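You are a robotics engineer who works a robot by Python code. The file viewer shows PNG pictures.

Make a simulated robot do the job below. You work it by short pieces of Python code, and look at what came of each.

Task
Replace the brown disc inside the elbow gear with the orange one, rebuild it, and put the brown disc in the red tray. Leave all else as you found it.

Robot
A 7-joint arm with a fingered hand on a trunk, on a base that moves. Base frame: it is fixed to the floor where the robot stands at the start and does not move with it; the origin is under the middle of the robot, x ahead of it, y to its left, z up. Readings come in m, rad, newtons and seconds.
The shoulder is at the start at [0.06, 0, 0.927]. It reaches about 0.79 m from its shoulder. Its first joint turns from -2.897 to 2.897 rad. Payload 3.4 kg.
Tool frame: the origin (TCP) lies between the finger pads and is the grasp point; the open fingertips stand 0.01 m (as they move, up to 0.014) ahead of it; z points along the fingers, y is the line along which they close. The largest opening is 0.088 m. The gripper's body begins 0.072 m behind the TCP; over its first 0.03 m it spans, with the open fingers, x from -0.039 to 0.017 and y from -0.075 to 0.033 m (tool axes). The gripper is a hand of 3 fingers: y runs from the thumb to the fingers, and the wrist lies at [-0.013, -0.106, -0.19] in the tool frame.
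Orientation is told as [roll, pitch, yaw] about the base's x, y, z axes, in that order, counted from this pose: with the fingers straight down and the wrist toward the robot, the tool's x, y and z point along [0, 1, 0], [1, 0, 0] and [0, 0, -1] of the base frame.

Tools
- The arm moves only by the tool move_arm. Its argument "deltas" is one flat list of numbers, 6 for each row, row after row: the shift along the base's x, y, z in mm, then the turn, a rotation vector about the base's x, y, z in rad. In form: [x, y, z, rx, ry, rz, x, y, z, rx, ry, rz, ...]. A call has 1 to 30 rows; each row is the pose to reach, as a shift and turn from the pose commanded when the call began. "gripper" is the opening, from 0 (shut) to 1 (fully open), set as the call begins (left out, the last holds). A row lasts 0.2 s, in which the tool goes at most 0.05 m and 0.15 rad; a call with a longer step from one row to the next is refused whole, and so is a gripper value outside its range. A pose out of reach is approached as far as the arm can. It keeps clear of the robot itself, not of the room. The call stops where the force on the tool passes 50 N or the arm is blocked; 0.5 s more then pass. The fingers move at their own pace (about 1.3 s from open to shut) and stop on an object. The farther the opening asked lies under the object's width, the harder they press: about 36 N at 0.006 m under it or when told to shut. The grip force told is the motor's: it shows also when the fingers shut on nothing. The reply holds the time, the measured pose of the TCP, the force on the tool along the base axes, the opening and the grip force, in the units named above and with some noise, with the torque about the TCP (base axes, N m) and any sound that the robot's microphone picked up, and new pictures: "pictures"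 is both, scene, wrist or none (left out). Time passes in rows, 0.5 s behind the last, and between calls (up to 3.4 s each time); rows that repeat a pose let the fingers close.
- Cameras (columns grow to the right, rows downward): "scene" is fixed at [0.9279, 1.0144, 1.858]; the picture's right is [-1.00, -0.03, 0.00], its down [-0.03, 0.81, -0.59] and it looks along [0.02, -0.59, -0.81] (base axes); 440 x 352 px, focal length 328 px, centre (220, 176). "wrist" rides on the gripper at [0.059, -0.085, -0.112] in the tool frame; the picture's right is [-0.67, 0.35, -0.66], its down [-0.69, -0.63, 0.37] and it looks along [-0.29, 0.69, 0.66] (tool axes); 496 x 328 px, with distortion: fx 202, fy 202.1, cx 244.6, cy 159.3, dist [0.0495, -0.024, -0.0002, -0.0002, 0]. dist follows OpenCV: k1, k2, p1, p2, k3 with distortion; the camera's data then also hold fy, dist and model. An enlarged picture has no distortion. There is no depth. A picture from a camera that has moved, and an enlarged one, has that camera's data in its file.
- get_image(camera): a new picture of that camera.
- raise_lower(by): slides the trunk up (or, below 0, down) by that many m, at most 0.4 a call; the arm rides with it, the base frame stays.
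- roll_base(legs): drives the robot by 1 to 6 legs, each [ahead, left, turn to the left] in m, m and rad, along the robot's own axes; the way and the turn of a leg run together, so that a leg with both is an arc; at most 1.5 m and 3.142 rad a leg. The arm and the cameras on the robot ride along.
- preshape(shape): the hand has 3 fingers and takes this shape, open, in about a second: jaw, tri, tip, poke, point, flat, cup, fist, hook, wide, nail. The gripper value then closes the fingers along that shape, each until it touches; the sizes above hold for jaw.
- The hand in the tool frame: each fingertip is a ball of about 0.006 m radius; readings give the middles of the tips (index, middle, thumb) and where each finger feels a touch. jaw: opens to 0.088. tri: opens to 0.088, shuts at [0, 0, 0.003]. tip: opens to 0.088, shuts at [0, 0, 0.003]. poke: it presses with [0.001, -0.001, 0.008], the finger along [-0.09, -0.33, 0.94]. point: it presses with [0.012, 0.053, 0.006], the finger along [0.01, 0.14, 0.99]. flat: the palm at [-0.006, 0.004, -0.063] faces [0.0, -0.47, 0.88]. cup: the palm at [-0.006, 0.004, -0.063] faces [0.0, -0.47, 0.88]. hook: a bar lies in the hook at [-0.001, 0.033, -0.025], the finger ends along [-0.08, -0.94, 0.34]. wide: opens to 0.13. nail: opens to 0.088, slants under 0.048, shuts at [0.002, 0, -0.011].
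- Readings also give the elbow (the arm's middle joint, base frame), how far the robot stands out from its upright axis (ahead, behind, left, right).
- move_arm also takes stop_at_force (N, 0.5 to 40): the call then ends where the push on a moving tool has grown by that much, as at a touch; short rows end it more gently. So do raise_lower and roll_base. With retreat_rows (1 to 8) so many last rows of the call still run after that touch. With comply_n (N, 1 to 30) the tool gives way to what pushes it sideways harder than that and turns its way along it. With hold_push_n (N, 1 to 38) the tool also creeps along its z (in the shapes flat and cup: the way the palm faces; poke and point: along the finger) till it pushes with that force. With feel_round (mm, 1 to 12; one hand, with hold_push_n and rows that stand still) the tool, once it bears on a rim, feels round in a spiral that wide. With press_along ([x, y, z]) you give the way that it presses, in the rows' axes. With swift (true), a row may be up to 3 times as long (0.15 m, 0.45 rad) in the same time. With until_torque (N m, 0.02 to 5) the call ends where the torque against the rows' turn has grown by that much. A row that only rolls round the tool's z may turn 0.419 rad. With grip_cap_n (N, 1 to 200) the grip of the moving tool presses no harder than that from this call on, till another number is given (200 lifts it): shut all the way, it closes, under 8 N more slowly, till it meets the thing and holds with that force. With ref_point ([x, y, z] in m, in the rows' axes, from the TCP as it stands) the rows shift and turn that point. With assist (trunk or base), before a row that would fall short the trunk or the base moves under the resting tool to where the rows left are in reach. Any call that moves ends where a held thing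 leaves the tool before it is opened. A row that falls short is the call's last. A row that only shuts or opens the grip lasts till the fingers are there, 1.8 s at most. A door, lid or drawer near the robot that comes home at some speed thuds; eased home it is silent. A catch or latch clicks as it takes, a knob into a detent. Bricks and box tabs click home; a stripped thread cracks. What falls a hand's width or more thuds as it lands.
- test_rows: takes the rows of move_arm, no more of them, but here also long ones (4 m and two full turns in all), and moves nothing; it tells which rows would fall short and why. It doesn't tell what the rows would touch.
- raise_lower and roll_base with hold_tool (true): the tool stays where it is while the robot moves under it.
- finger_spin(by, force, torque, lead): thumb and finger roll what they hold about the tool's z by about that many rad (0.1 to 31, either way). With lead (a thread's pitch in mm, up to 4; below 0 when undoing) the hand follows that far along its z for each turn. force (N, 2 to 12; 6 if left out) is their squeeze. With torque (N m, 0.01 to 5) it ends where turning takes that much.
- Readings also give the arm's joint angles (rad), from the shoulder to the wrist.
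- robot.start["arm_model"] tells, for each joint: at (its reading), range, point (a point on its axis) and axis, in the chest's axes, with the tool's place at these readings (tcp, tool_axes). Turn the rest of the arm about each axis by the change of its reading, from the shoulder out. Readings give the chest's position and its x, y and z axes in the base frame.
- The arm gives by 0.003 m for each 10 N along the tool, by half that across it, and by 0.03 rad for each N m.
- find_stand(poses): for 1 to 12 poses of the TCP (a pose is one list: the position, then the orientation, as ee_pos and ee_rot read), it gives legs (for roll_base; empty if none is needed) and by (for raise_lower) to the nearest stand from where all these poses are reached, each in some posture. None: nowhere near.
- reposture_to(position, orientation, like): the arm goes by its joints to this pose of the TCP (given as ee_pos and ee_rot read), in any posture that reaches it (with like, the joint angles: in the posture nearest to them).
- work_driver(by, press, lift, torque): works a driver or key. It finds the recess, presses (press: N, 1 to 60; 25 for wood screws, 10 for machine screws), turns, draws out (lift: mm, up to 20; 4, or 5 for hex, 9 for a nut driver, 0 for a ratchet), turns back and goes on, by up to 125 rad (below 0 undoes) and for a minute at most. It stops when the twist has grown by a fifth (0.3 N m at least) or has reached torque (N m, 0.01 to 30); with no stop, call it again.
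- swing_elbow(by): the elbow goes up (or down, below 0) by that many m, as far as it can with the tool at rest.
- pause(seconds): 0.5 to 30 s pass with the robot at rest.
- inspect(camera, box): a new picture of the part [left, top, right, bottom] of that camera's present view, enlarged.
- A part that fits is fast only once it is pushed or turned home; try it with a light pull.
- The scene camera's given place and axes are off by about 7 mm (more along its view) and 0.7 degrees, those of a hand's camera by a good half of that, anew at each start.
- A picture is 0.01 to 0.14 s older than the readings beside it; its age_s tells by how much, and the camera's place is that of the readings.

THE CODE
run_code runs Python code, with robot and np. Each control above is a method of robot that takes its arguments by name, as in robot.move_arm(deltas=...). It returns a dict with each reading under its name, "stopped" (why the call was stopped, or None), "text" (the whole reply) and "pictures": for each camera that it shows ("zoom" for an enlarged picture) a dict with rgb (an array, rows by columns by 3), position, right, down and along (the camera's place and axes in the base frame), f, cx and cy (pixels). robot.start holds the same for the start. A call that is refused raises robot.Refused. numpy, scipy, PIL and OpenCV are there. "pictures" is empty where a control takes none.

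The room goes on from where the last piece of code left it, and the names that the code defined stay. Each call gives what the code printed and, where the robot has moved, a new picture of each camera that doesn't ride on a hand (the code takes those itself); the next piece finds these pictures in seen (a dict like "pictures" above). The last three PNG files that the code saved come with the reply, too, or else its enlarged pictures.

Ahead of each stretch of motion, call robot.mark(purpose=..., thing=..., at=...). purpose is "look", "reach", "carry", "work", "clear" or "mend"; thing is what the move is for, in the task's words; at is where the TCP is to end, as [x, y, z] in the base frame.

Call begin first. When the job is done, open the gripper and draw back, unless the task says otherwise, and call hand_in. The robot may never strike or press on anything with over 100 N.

Request:
begin()

```text
The code runs in /workdir/runs/start0.
time: 0.0
ee_pos: [0.2216, -0.2356, 1.0176]
ee_rot: [0.001, 0.001, 0.0]
force: [-0.1, -0.1, -0.8]
torque: [-0.03, 0.02, 0.01]
grip_width: 0.0873
finger_force: 0.0
shape: jaw
fingertips: [[0.0049, 0.0491, 0.0023], [-0.009, 0.0498, 0.0038], [0.0003, -0.0506, 0.0009]]
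joint angles: [0.668, -0.419, -0.497, 1.957, 0.403, 1.299, -1.213]
elbow: [-0.0115, 0.0354, 1.1747]
trunk travel left (down, up): [-0.4, 0.19]
robot x, y, heading: [0.0045, -0.002, 0.004]
stands out: [0.285, 0.245, 0.24, 0.293]
chest position: [-0.0005, 0.0, 0.9263]
chest axes: [[1.0, 0.0, 0.0009], [0.0, 1.0, -0.0003], [-0.0009, 0.0003, 1.0]]
at 0 s; pictures: scene
```

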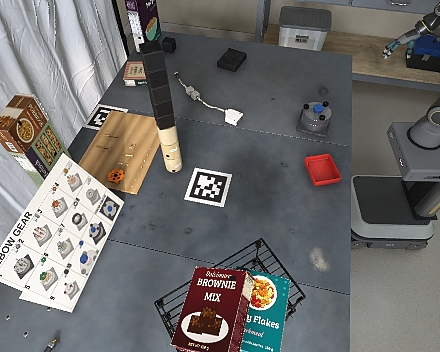

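```python
print(robot.start.keys())
print(robot.start['arm_model'])
from PIL import Image
import os
def save(p,name,scale=1):
    im=Image.fromarray(np.asarray(p['rgb']).astype(np.uint8))
    if scale!=1: im=im.resize((int(im.width*scale),int(im.height*scale)),Image.LANCZOS)
    im.save(name)
for k,v in robot.start['pictures'].items():
    print(k,{a:b for a,b in v.items() if a!='rgb'})
r=robot.inspect(camera='scene',box=[0,145,130,315]); z=r['pictures']['zoom']; print(z['rgb'].shape,{a:b for a,b in z.items() if a!='rgb'}); save(z,'a.png')
r=robot.inspect(camera='scene',box=[280,85,360,195]); z=r['pictures']['zoom']; save(z,'b.png')
r=robot.inspect(camera='scene',box=[70,95,200,205]); z=r['pictures']['zoom']; save(z,'c.png')
```

```text
dict_keys(['stopped', 'text', 'time', 'ee_pos', 'ee_rot', 'force', 'torque', 'grip_width', 'finger_force', 'shape', 'fingertips', 'joint angles', 'elbow', 'trunk travel left (down, up)', 'robot x, y, heading', 'stands out', 'chest position', 'chest axes', 'pictures', 'arm_model'])
{'at': [0.66846, -0.41888, -0.49672, 1.95582, 0.40335, 1.29905, -1.21335], 'range': [[-2.86234, 2.86234], [-1.46608, 2.05949], [-2.56563, 2.56563], [0.03491, 2.56563], [-2.86234, 2.86234], [-2.00713, 2.00713], [-3.00197, 3.00197]], 'point': [[0.0607, -0.0002, -0.1532], [0.0609, -0.0003, 0.0003], [0.036, 0.0194, 0.0717], [-0.0105, 0.0354, 0.2505], [0.0265, -0.0575, 0.2829], [0.1174, -0.2482, 0.2802], [0.1594, -0.2482, 0.2243]], 'axis': [[-0.0009, 0.0003, -1.0], [0.6197, 0.7848, -0.0003], [-0.3183, 0.2518, 0.9139], [0.8867, 0.4201, 0.1931], [0.4304, -0.9026, -0.0124], [0.7492, 0.3495, 0.5627], [0.6006, 0.0, -0.7996]], 'slides': [False, False, False, False, False, False, False], 'tcp': [0.223, -0.2355, 0.0903], 'tool_axes': [[0.0004, 1.0, 0.0002], [1.0, -0.0004, -0.0015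], [-0.0015, 0.0002, -1.0]]}
scene {'position': array([0.9279, 1.0144, 1.858 ]), 'right': array([-0.9994, -0.0333,  0.    ]), 'down': array([-0.027 ,  0.8083, -0.5881]), 'along': array([ 0.0196, -0.5878, -0.8088]), 'f': 328.4, 'cx': 220.0, 'cy': 176.0, 'age_s': 0.037}
wrist {'position': array([ 0.1358, -0.1752,  1.1287]), 'right': array([ 0.3489, -0.669 ,  0.6563]), 'down': array([-0.6296, -0.6861, -0.3646]), 'along': array([ 0.6942, -0.2859, -0.6605]), 'f': 202.0, 'cx': 244.6, 'cy': 159.3, 'fy': 202.1, 'dist': array([ 0.0495, -0.024 , -0.0002, -0.0002,  0.    ]), 'model': 'radial', 'age_s': 0.035}
(352, 440, 3) {'position': array([0.9279, 1.0144, 1.858 ]), 'right': array([-0.9994, -0.0333,  0.    ]), 'down': array([-0.027 ,  0.8083, -0.5881]), 'along': array([ 0.0196, -0.5878, -0.8088]), 'f': 680.0, 'cx': 455.5, 'cy': 64.2, 'age_s': 0.037}
at 0 s; pictures: a.png, b.png, c.png
```

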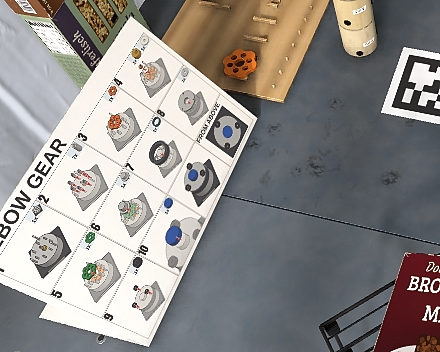

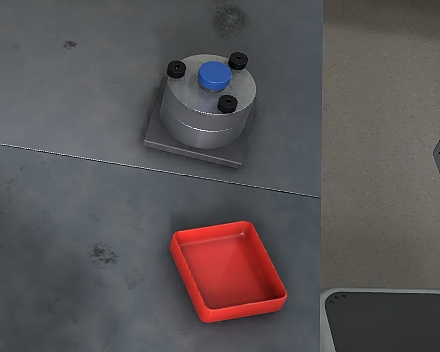

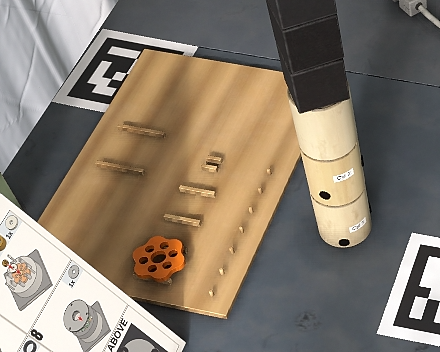

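```python
def zoom(cam,box):
    r=robot.inspect(camera=cam,box=list(box)); return r['pictures']['zoom']
def mosaic(x0,y0,nx,ny,w=66,cam='scene',W=440,H=352):
    h=w*H/W
    rows=[]
    for j in range(ny):
        row=[]
        for i in range(nx):
            z=zoom(cam,[x0+i*w,y0+j*h,x0+(i+1)*w,y0+(j+1)*h]); row.append(np.asarray(z['rgb']))
        rows.append(np.hstack(row))
    return np.vstack(rows)
m=mosaic(0,145,2,3,w=70)
print(m.shape)
im=Image.fromarray(m); 
im2=im.rotate(-58,expand=True,resample=Image.BICUBIC); im2.save('a.png'); print(im2.size)
save(robot.start['pictures']['wrist'],'b.png',2)
```

```text
(1056, 880, 3)
(1362, 1306)
at 0 s; pictures: a.png, b.png
```

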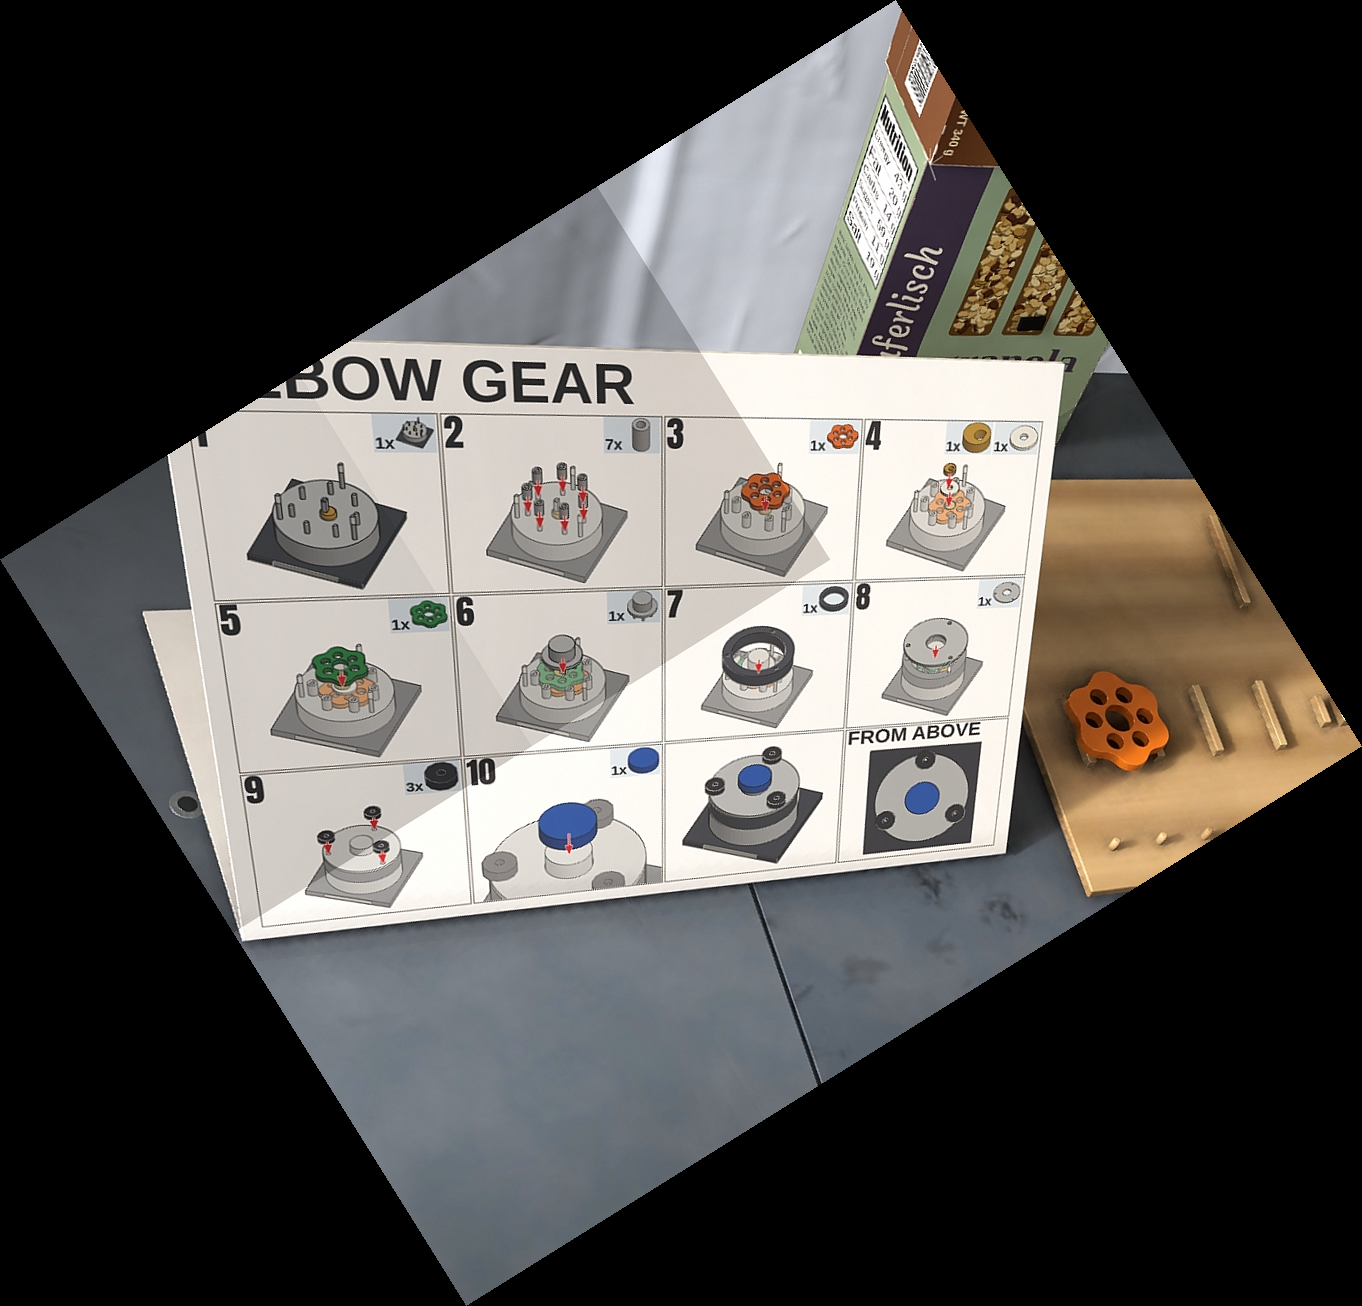

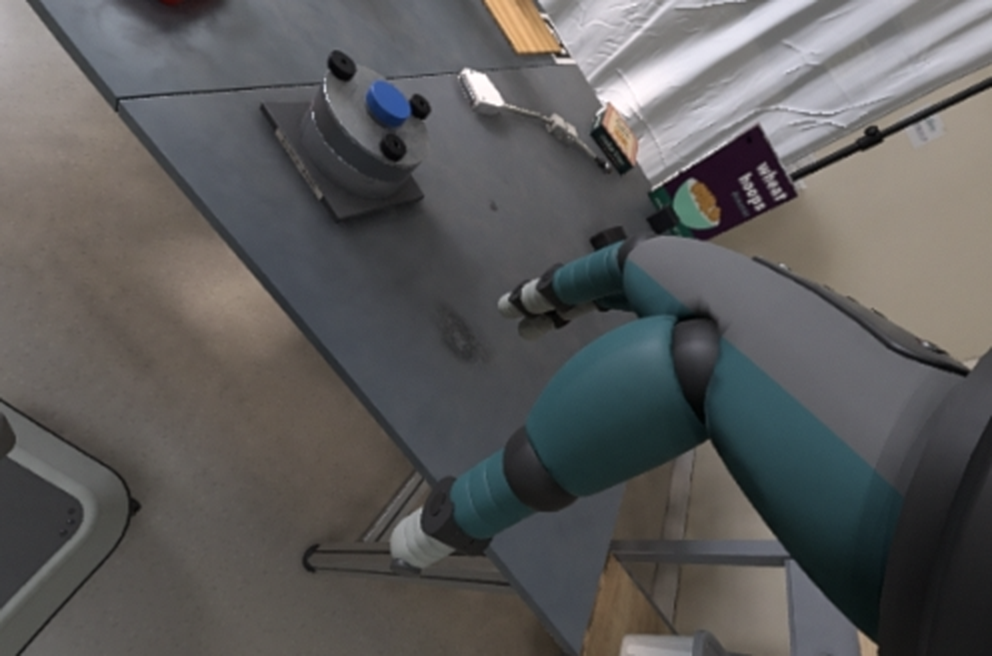

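```python
import cv2
src=np.array(im2)
P=np.float32([[190,412],[1043,420],[1004,848],[262,927]])
Q=np.float32([[0,0],[2000,0],[2000,1300],[0,1300]])
Hm=cv2.getPerspectiveTransform(P,Q)
w=cv2.warpPerspective(src,Hm,(2000,1300),flags=cv2.INTER_CUBIC)
Image.fromarray(w[:440,0:]).save('a.png');Image.fromarray(w[430:880,0:]).save('b.png');Image.fromarray(w[860:,0:]).save('c.png')
```

```text
at 0 s; pictures: a.png, b.png, c.png
```

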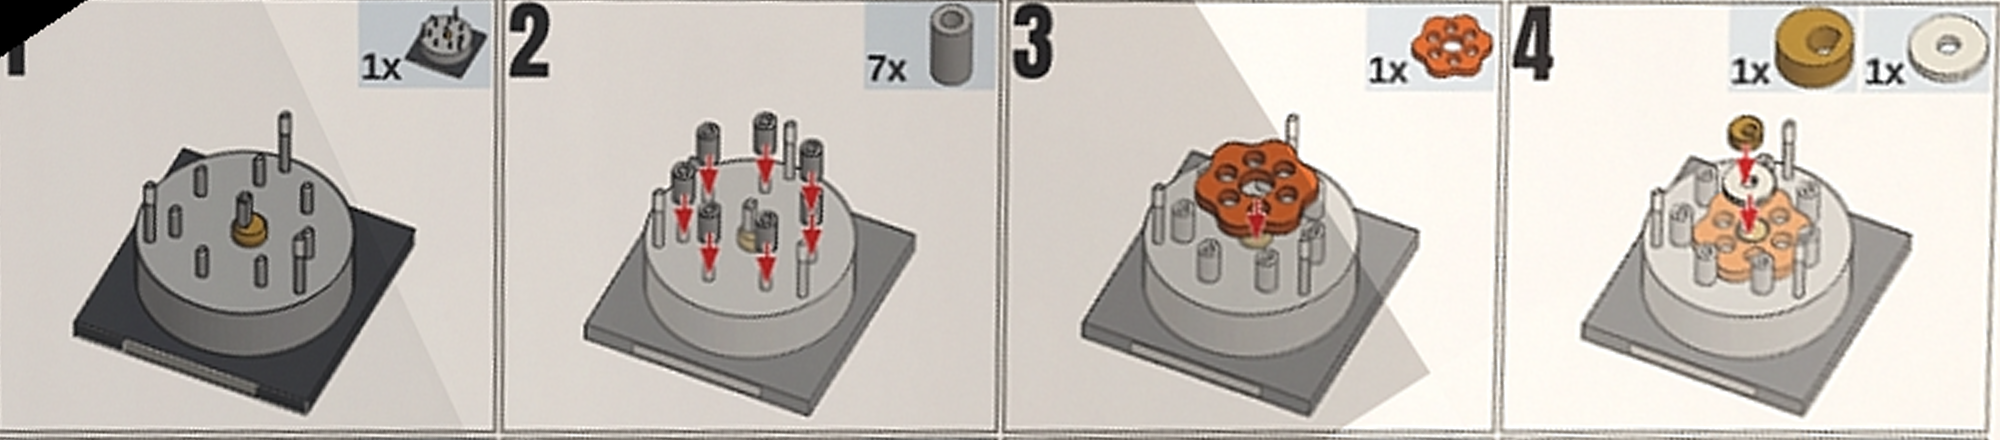

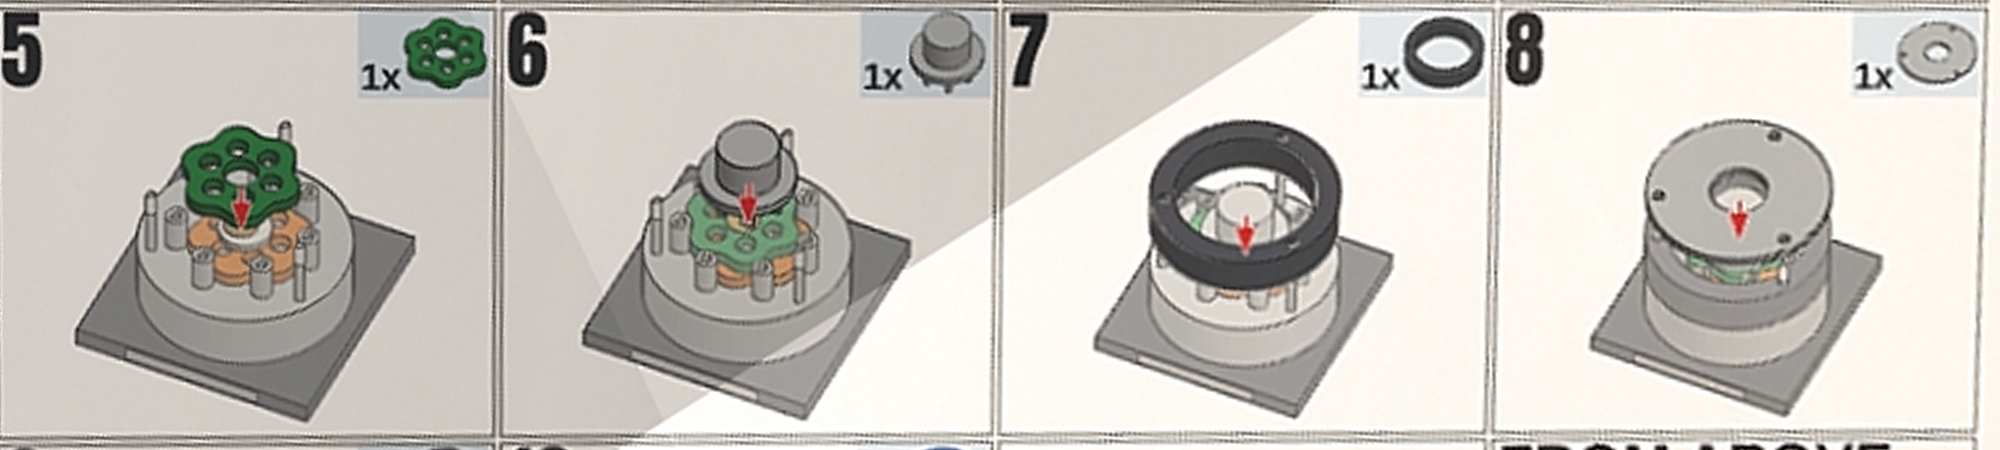

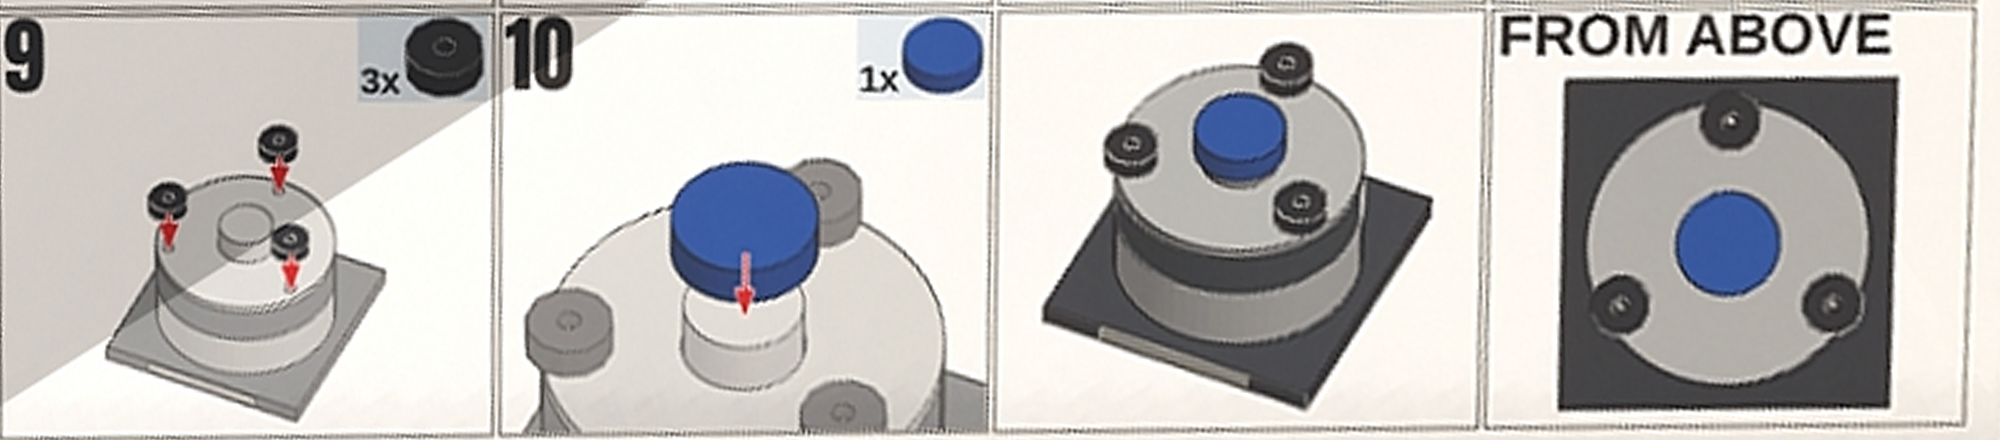

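```python
zs=zoom('scene',[282,88,352,144]); save(zs,'a.png',2.5)
zw=zoom('wrist',[115,15,255,115]); save(zw,'b.png',2.5); print(zw['rgb'].shape,{a:b for a,b in zw.items() if a!='rgb'})
m=mosaic(75,100,2,2,w=62); Image.fromarray(m).resize((1320,1056),Image.LANCZOS).save('c.png')
```

```text
(324, 496, 3) {'position': array([ 0.1358, -0.1752,  1.1287]), 'right': array([ 0.3489, -0.669 ,  0.6563]), 'down': array([-0.6296, -0.6861, -0.3646]), 'along': array([ 0.6942, -0.2859, -0.6605]), 'f': 668.1, 'cx': 441.2, 'cy': 468.2, 'age_s': 0.035}
at 0 s; pictures: a.png, b.png, c.png
```

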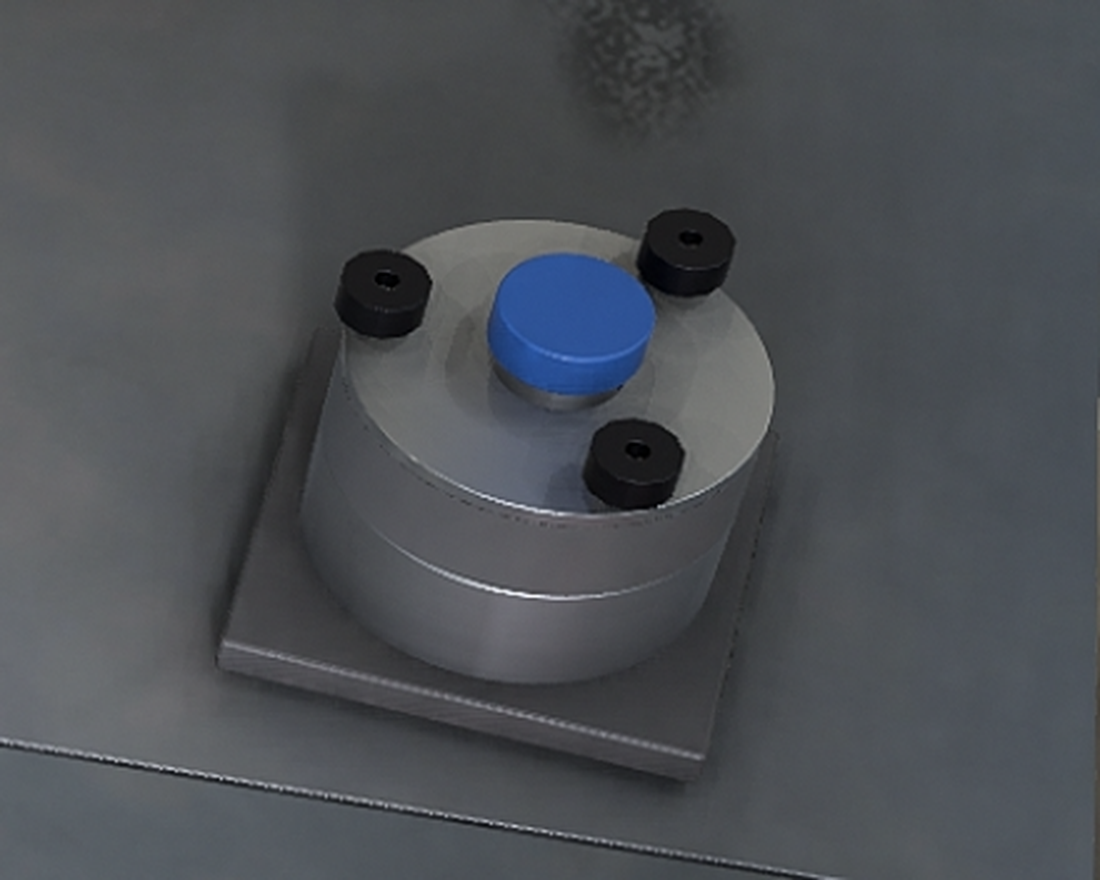

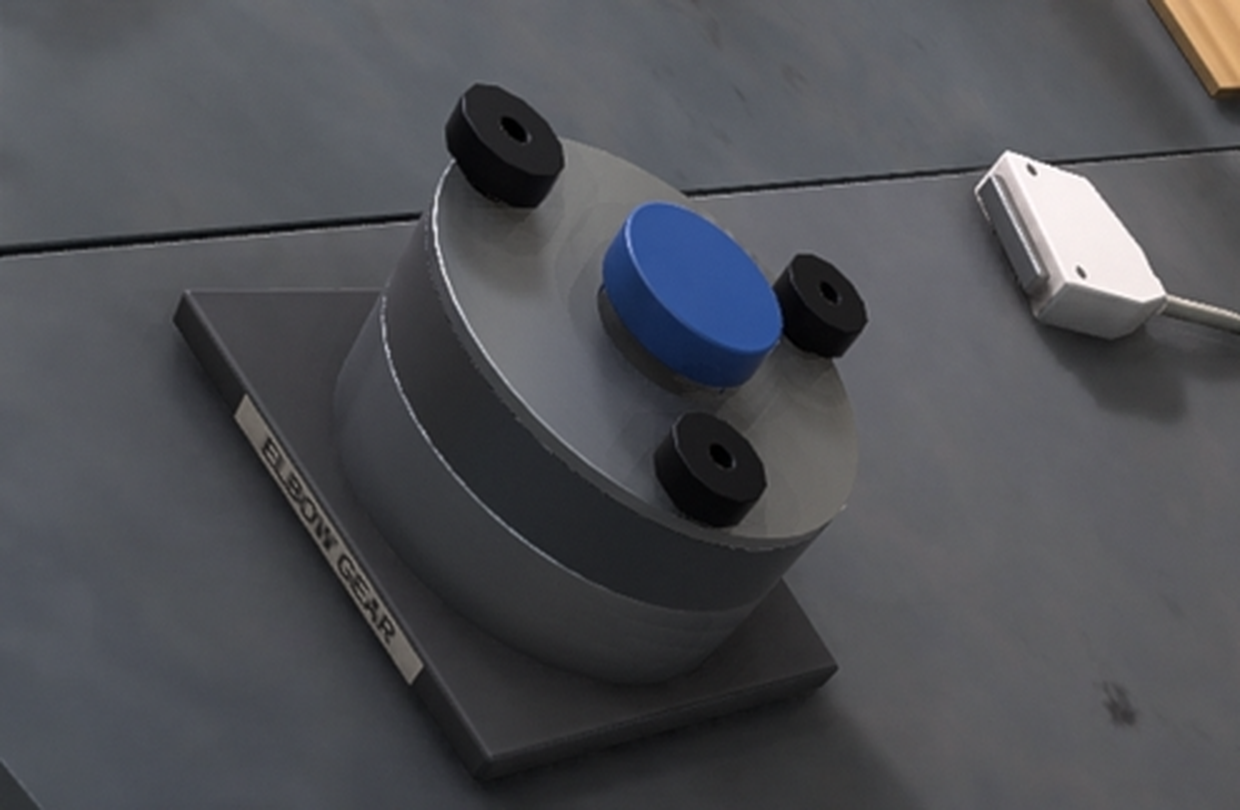

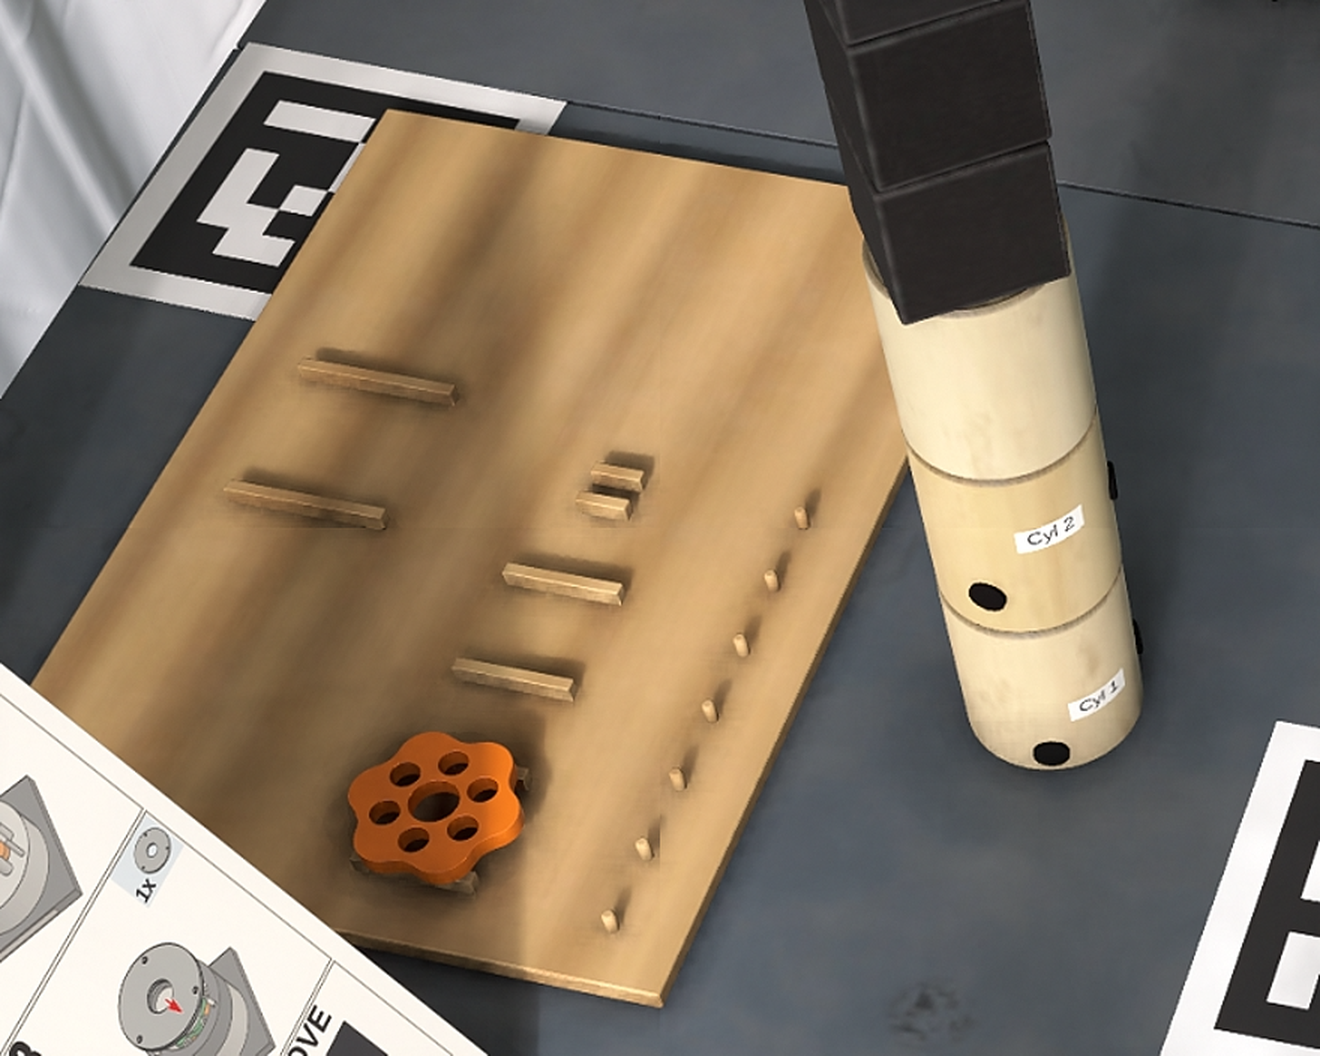

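```python
def ray(p,u,v):
    f=p['f']; fy=p.get('fy',f)
    if 'dist' in p:
        K=np.array([[f,0,p['cx']],[0,fy,p['cy']],[0,0,1]])
        xy=cv2.undistortPoints(np.array([[[u,v]]],float),K,np.array(p['dist'],float))[0,0]
    else: xy=[(u-p['cx'])/f,(v-p['cy'])/fy]
    d=np.array(p['along'])+xy[0]*np.array(p['right'])+xy[1]*np.array(p['down'])
    return np.array(p['position'],float),d/np.linalg.norm(d)
def tri(rays):
    A=np.zeros((3,3));b=np.zeros(3)
    for o,d in rays:
        M=np.eye(3)-np.outer(d,d);A+=M;b+=M@o
    x=np.linalg.solve(A,b)
    return x,[np.linalg.norm(np.cross(x-o,d)) for o,d in rays]
def onz(p,u,v,z):
    o,d=ray(p,u,v); return o+d*(z-o[2])/d[2]
def proj(p,X):
    X=np.atleast_2d(X)-np.array(p['position'])
    c=np.stack([X@np.array(p['right']),X@np.array(p['down']),X@np.array(p['along'])],1)
    x=c[:,0]/c[:,2];y=c[:,1]/c[:,2]
    if 'dist' in p:
        k1,k2,p1,p2,k3=p['dist'];r2=x*x+y*y;s=1+k1*r2+k2*r2**2+k3*r2**3
        x,y=x*s+2*p1*x*y+p2*(r2+2*x*x),y*s+p1*(r2+2*y*y)+2*p2*x*y
    return np.stack([p['cx']+p['f']*x,p['cy']+p.get('fy',p['f'])*y],1)
np.set_printoptions(precision=4,suppress=True,linewidth=150)
pairs={'nutA(+y)':((637,451),(513,128)),'nutB(far)':((387,279),(827,292)),'nutC(-y)':((690,238),(720,455)),'cap':((574,307),(703,278)),
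'plate corner':((704,757),(187,291))}
for k,(a,b) in pairs.items():
    print(k,tri([ray(zs,a[0]/2.5,a[1]/2.5),ray(zw,b[0]/2.5,b[1]/2.5)]))
print('plate bottom',tri([ray(zs,697/2.5,779/2.5),ray(zw,173/2.5,320/2.5)]))
```

```text
nutA(+y) (array([ 0.5206, -0.0286,  0.8677]), [np.float64(0.0050561192556615765), np.float64(0.005056119255661697)])
nutB(far) (array([ 0.5811, -0.0939,  0.8678]), [np.float64(0.005435053404523149), np.float64(0.005435053404523069)])
nutC(-y) (array([ 0.4936, -0.1138,  0.8684]), [np.float64(0.005143464182401898), np.float64(0.005143464182401819)])
cap (array([ 0.532 , -0.0788,  0.8729]), [np.float64(0.005454210745907637), np.float64(0.0054542107459075485)])
plate corner (array([0.4861, 0.0058, 0.7856]), [np.float64(0.004588051199227854), np.float64(0.004588051199227905)])
plate bottom (array([0.4852, 0.0055, 0.7759]), [np.float64(0.00488775240251856), np.float64(0.004887752402518588)])
at 0 s; pictures: none, as the robot has not moved
```

```python
S=robot.start['pictures']['scene']
zt=0.775
def mz(u,v): # mosaic c.png px -> scene px
    return 75+u/1320*124, 100+v/1056*99.2
pts={'board far-right':(388,110,.008),'board near-left':(662,998,.008),'board near edge':(905,455,.008),'board far edge':(35,682,.008),'board right edge':(846,186,.008),
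'orange':(434,800,.024),'rib1a':(300,364,.016),'rib1b':(457,392,.016),'rib2a':(226,486,.016),'rib2b':(384,514,.016),
'srib1a':(592,468,.016),'srib1b':(643,476,.016),'srib2a':(578,498,.016),'srib2b':(630,506,.016),
'rib3a':(505,569,.016),'rib3b':(622,590,.016),'rib4a':(455,664,.016),'rib4b':(575,686,.016),'peg1':(803,526,.008),'peg7':(613,929,.008),'tower':(1055,700,0)}
for k,(u,v,h) in pts.items():
    print(k,onz(S,*mz(u,v),zt+h))
for k,(u,v,h) in {'tray1':(304,158,.025),'tray2':(330,154,.025),'tray3':(341,177,.025),'tray4':(314,183,.025),'table edge1':(351,57,0),'table edge 2':(350,300,0),'sheet b1':(126,201,0),'sheet b2':(72,310,0),'plug':(233,117,0.01),'black box':(231,62,0.0),'basket1':(262,240,.1),'basket2':(304,297,.1),'basket3':(155,305,.1),'tag':(208,186,0),'table far':(90,125,0),'granola':(50,180,0)}.items():
    print(k,onz(S,u,v,zt+h))
z=zoom('scene',[110,20,250,190]); save(z,'a.png',2.5)
z=zoom('scene',[300,0,440,260]); save(z,'b.png',2.5)
save(S,'c.png',3)
```

```text
board far-right [ 1.4806 -0.134   0.783 ]
board near-left [1.2734 0.3293 0.783 ]
board near edge [1.2219 0.0623 0.783 ]
board far edge [1.5448 0.1915 0.783 ]
board right edge [ 1.2697 -0.093   0.783 ]
orange [1.3698 0.2544 0.799 ]
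rib1a [1.4782 0.0275 0.791 ]
rib1b [1.4096 0.041  0.791 ]
rib2a [1.4918 0.0952 0.791 ]
rib2b [1.4246 0.1079 0.791 ]
srib1a [1.3457 0.0807 0.791 ]
srib1b [1.3242 0.0843 0.791 ]
srib2a [1.3483 0.0969 0.791 ]
srib2b [1.3265 0.1004 0.791 ]
rib3a [1.37   0.1349 0.791 ]
rib3b [1.3215 0.1441 0.791 ]
rib4a [1.3794 0.1833 0.791 ]
rib4b [1.3306 0.1926 0.791 ]
peg1 [1.2577 0.1018 0.783 ]
peg7 [1.2971 0.2996 0.783 ]
tower [1.1473 0.1809 0.775 ]
tray1 [0.6083 0.1416 0.8   ]
tray2 [0.497  0.1163 0.8   ]
tray3 [0.4728 0.2344 0.8   ]
tray4 [0.5839 0.2671 0.8   ]
table edge1 [ 0.2565 -0.6109  0.775 ]
table edge 2 [0.5221 0.7037 0.775 ]
sheet b1 [1.3131 0.3588 0.775 ]
sheet b2 [1.4019 0.7635 0.775 ]
plug [ 0.9048 -0.1062  0.785 ]
black box [ 0.9198 -0.543   0.775 ]
basket1 [0.8071 0.5518 0.875 ]
basket2 [0.6921 0.7283 0.875 ]
basket3 [1.1234 0.7651 0.875 ]
tag [1.0003 0.2782 0.775 ]
table far [ 1.561  -0.0425  0.775 ]
granola [1.6401 0.2702 0.775 ]
at 0 s; pictures: a.png, b.png, c.png
```

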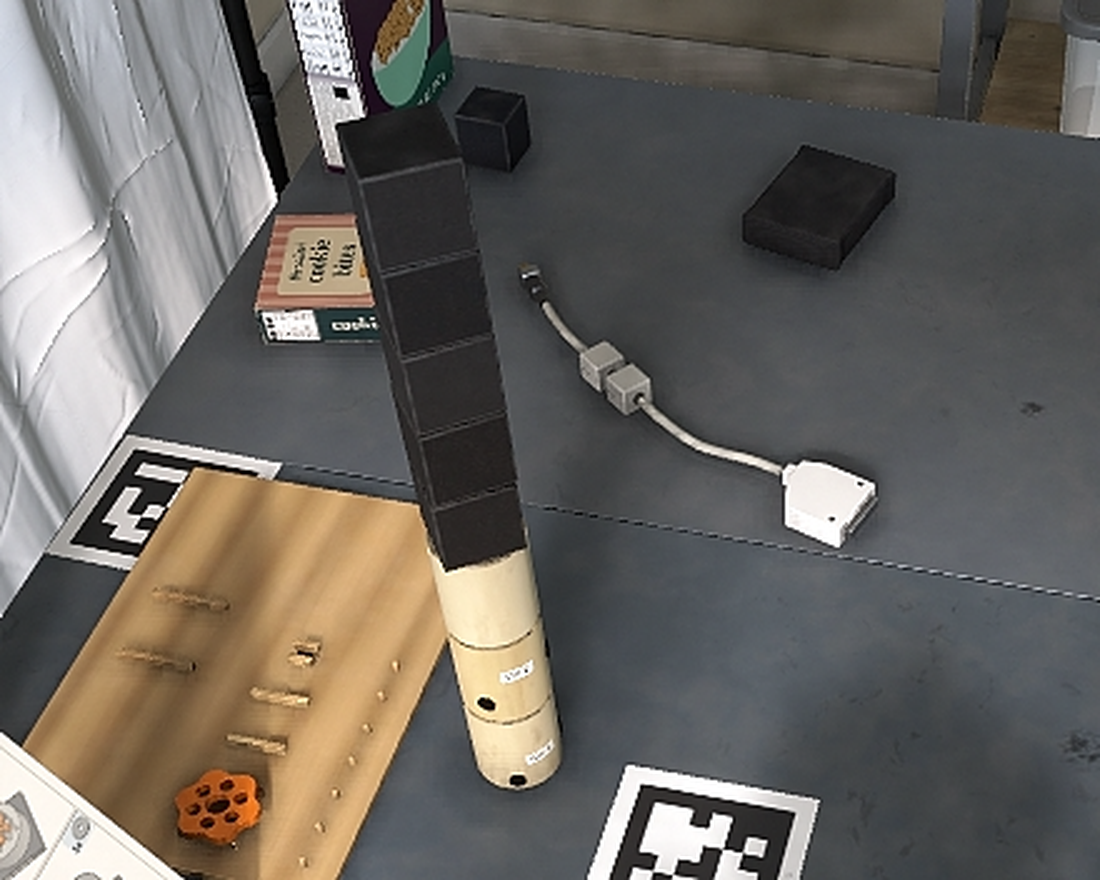

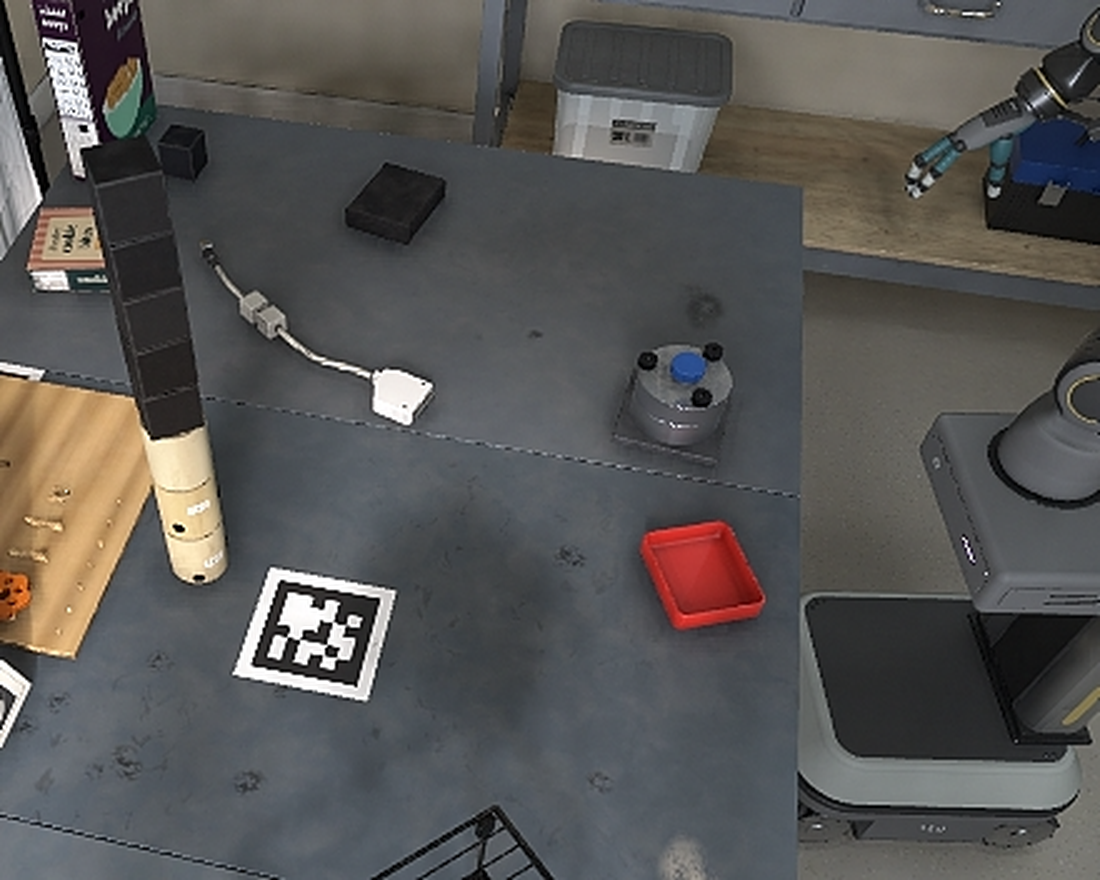

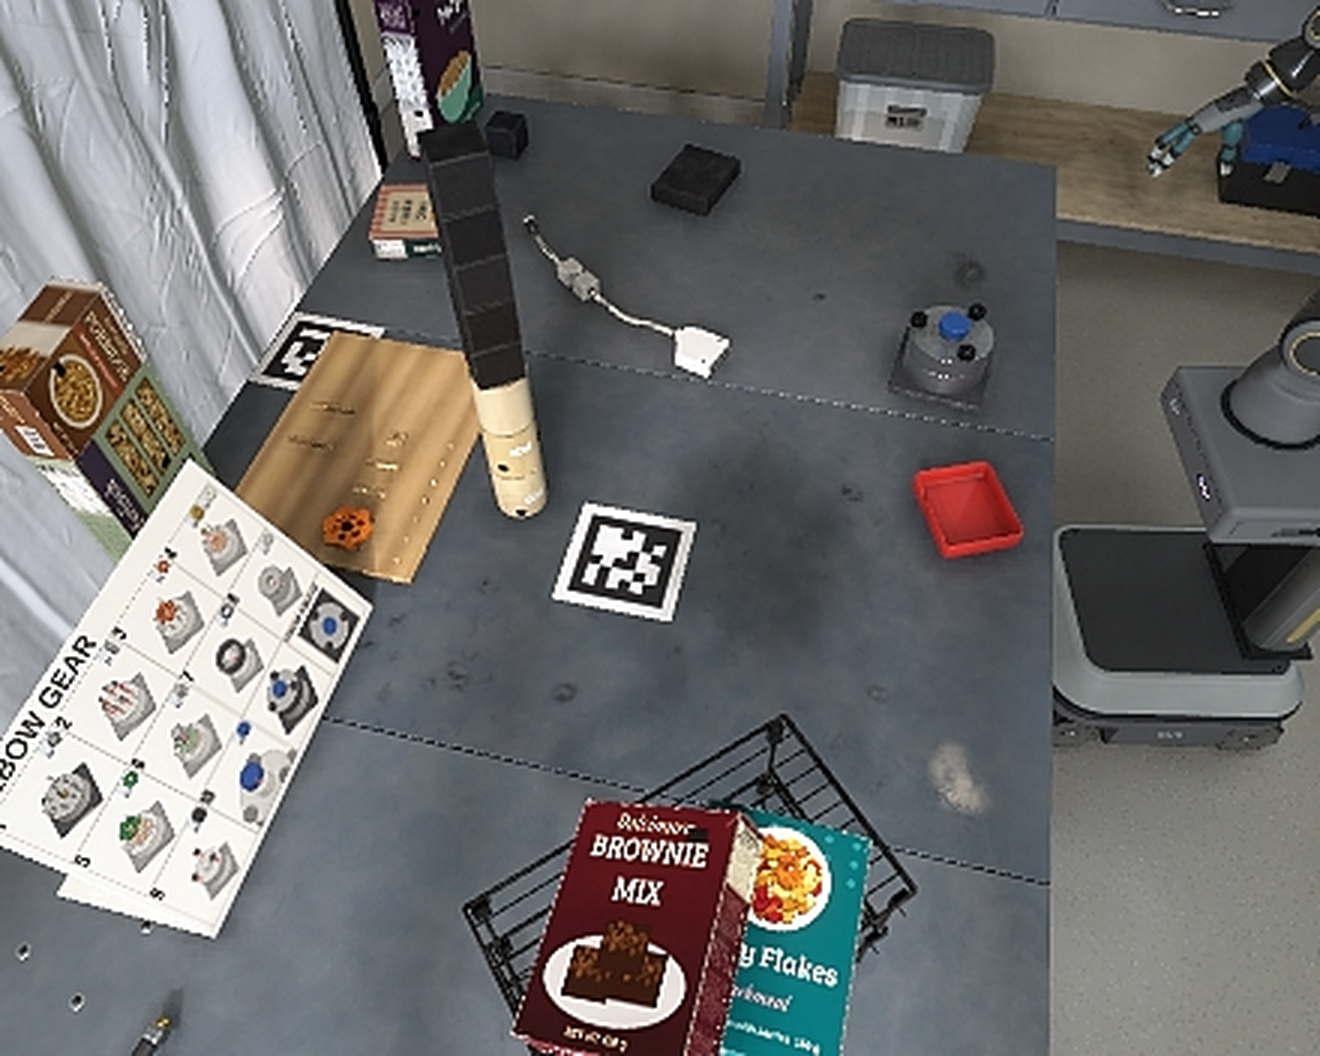

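```python
W0=robot.start['pictures']['wrist']
for (a,b) in [((345/3,0),(379/3,160/3))]:
    for q in (a,b):
        o,d=ray(S,*q); print('scene az',np.degrees(np.arctan2(d[1],d[0])),d)
for q in [(795/2,175/2),(990/2,85/2)]:
    o2,d2=ray(W0,*q); print('wrist az',np.degrees(np.arctan2(d2[1],d2[0])),d2)
t=np.linalg.solve(np.array([d[:2],-d2[:2]]).T,(o2-o)[:2]); print('pole',o+t[0]*d,o2+t[1]*d2)
for q in [(385,180),(300,310),(203,445),(395,150),(483,95),(1056,168),(1051,1050)]:
    print(q,onz(S,q[0]/3,q[1]/3,zt))
for yaw in [0,np.pi/2,np.pi,-np.pi/2]:
    r=robot.find_stand(poses=[[1.37,0.254,0.80,0,0,yaw]]); print(r['text'])
z=zoom('wrist',[240,0,496,170]); save(z,'a.png',2.5)
z=zoom('scene',[0,0,150,160]); save(z,'b.png',2.5)
z=zoom('wrist',[0,160,340,328]); save(z,'c.png',2.5)
```

```text
scene az -70.71050713685837 [ 0.3    -0.8571 -0.4188]
scene az -70.32485743190571 [ 0.2848 -0.7966 -0.5332]
wrist az -24.87144608694289 [ 0.9066 -0.4203 -0.037 ]
wrist az -25.74327513568161 [ 0.8806 -0.4246  0.2102]
pole [ 1.6069 -0.8846  0.587 ] [ 1.6069 -0.8846  1.4799]
(385, 180) [ 1.483  -0.5424  0.775 ]
(300, 310) [ 1.5515 -0.1896  0.775 ]
(203, 445) [1.6204 0.1009 0.775 ]
(395, 150) [ 1.4828 -0.6365  0.775 ]
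(483, 95) [ 1.3432 -0.8297  0.775 ]
(1056, 168) [ 0.2491 -0.6205  0.775 ]
(1051, 1050) [0.5496 0.8474 0.775 ]
legs: None
by: None
legs: None
by: None
legs: None
by: None
legs: None
by: None
at 0 s; pictures: scene, a.png, b.png, c.png
```

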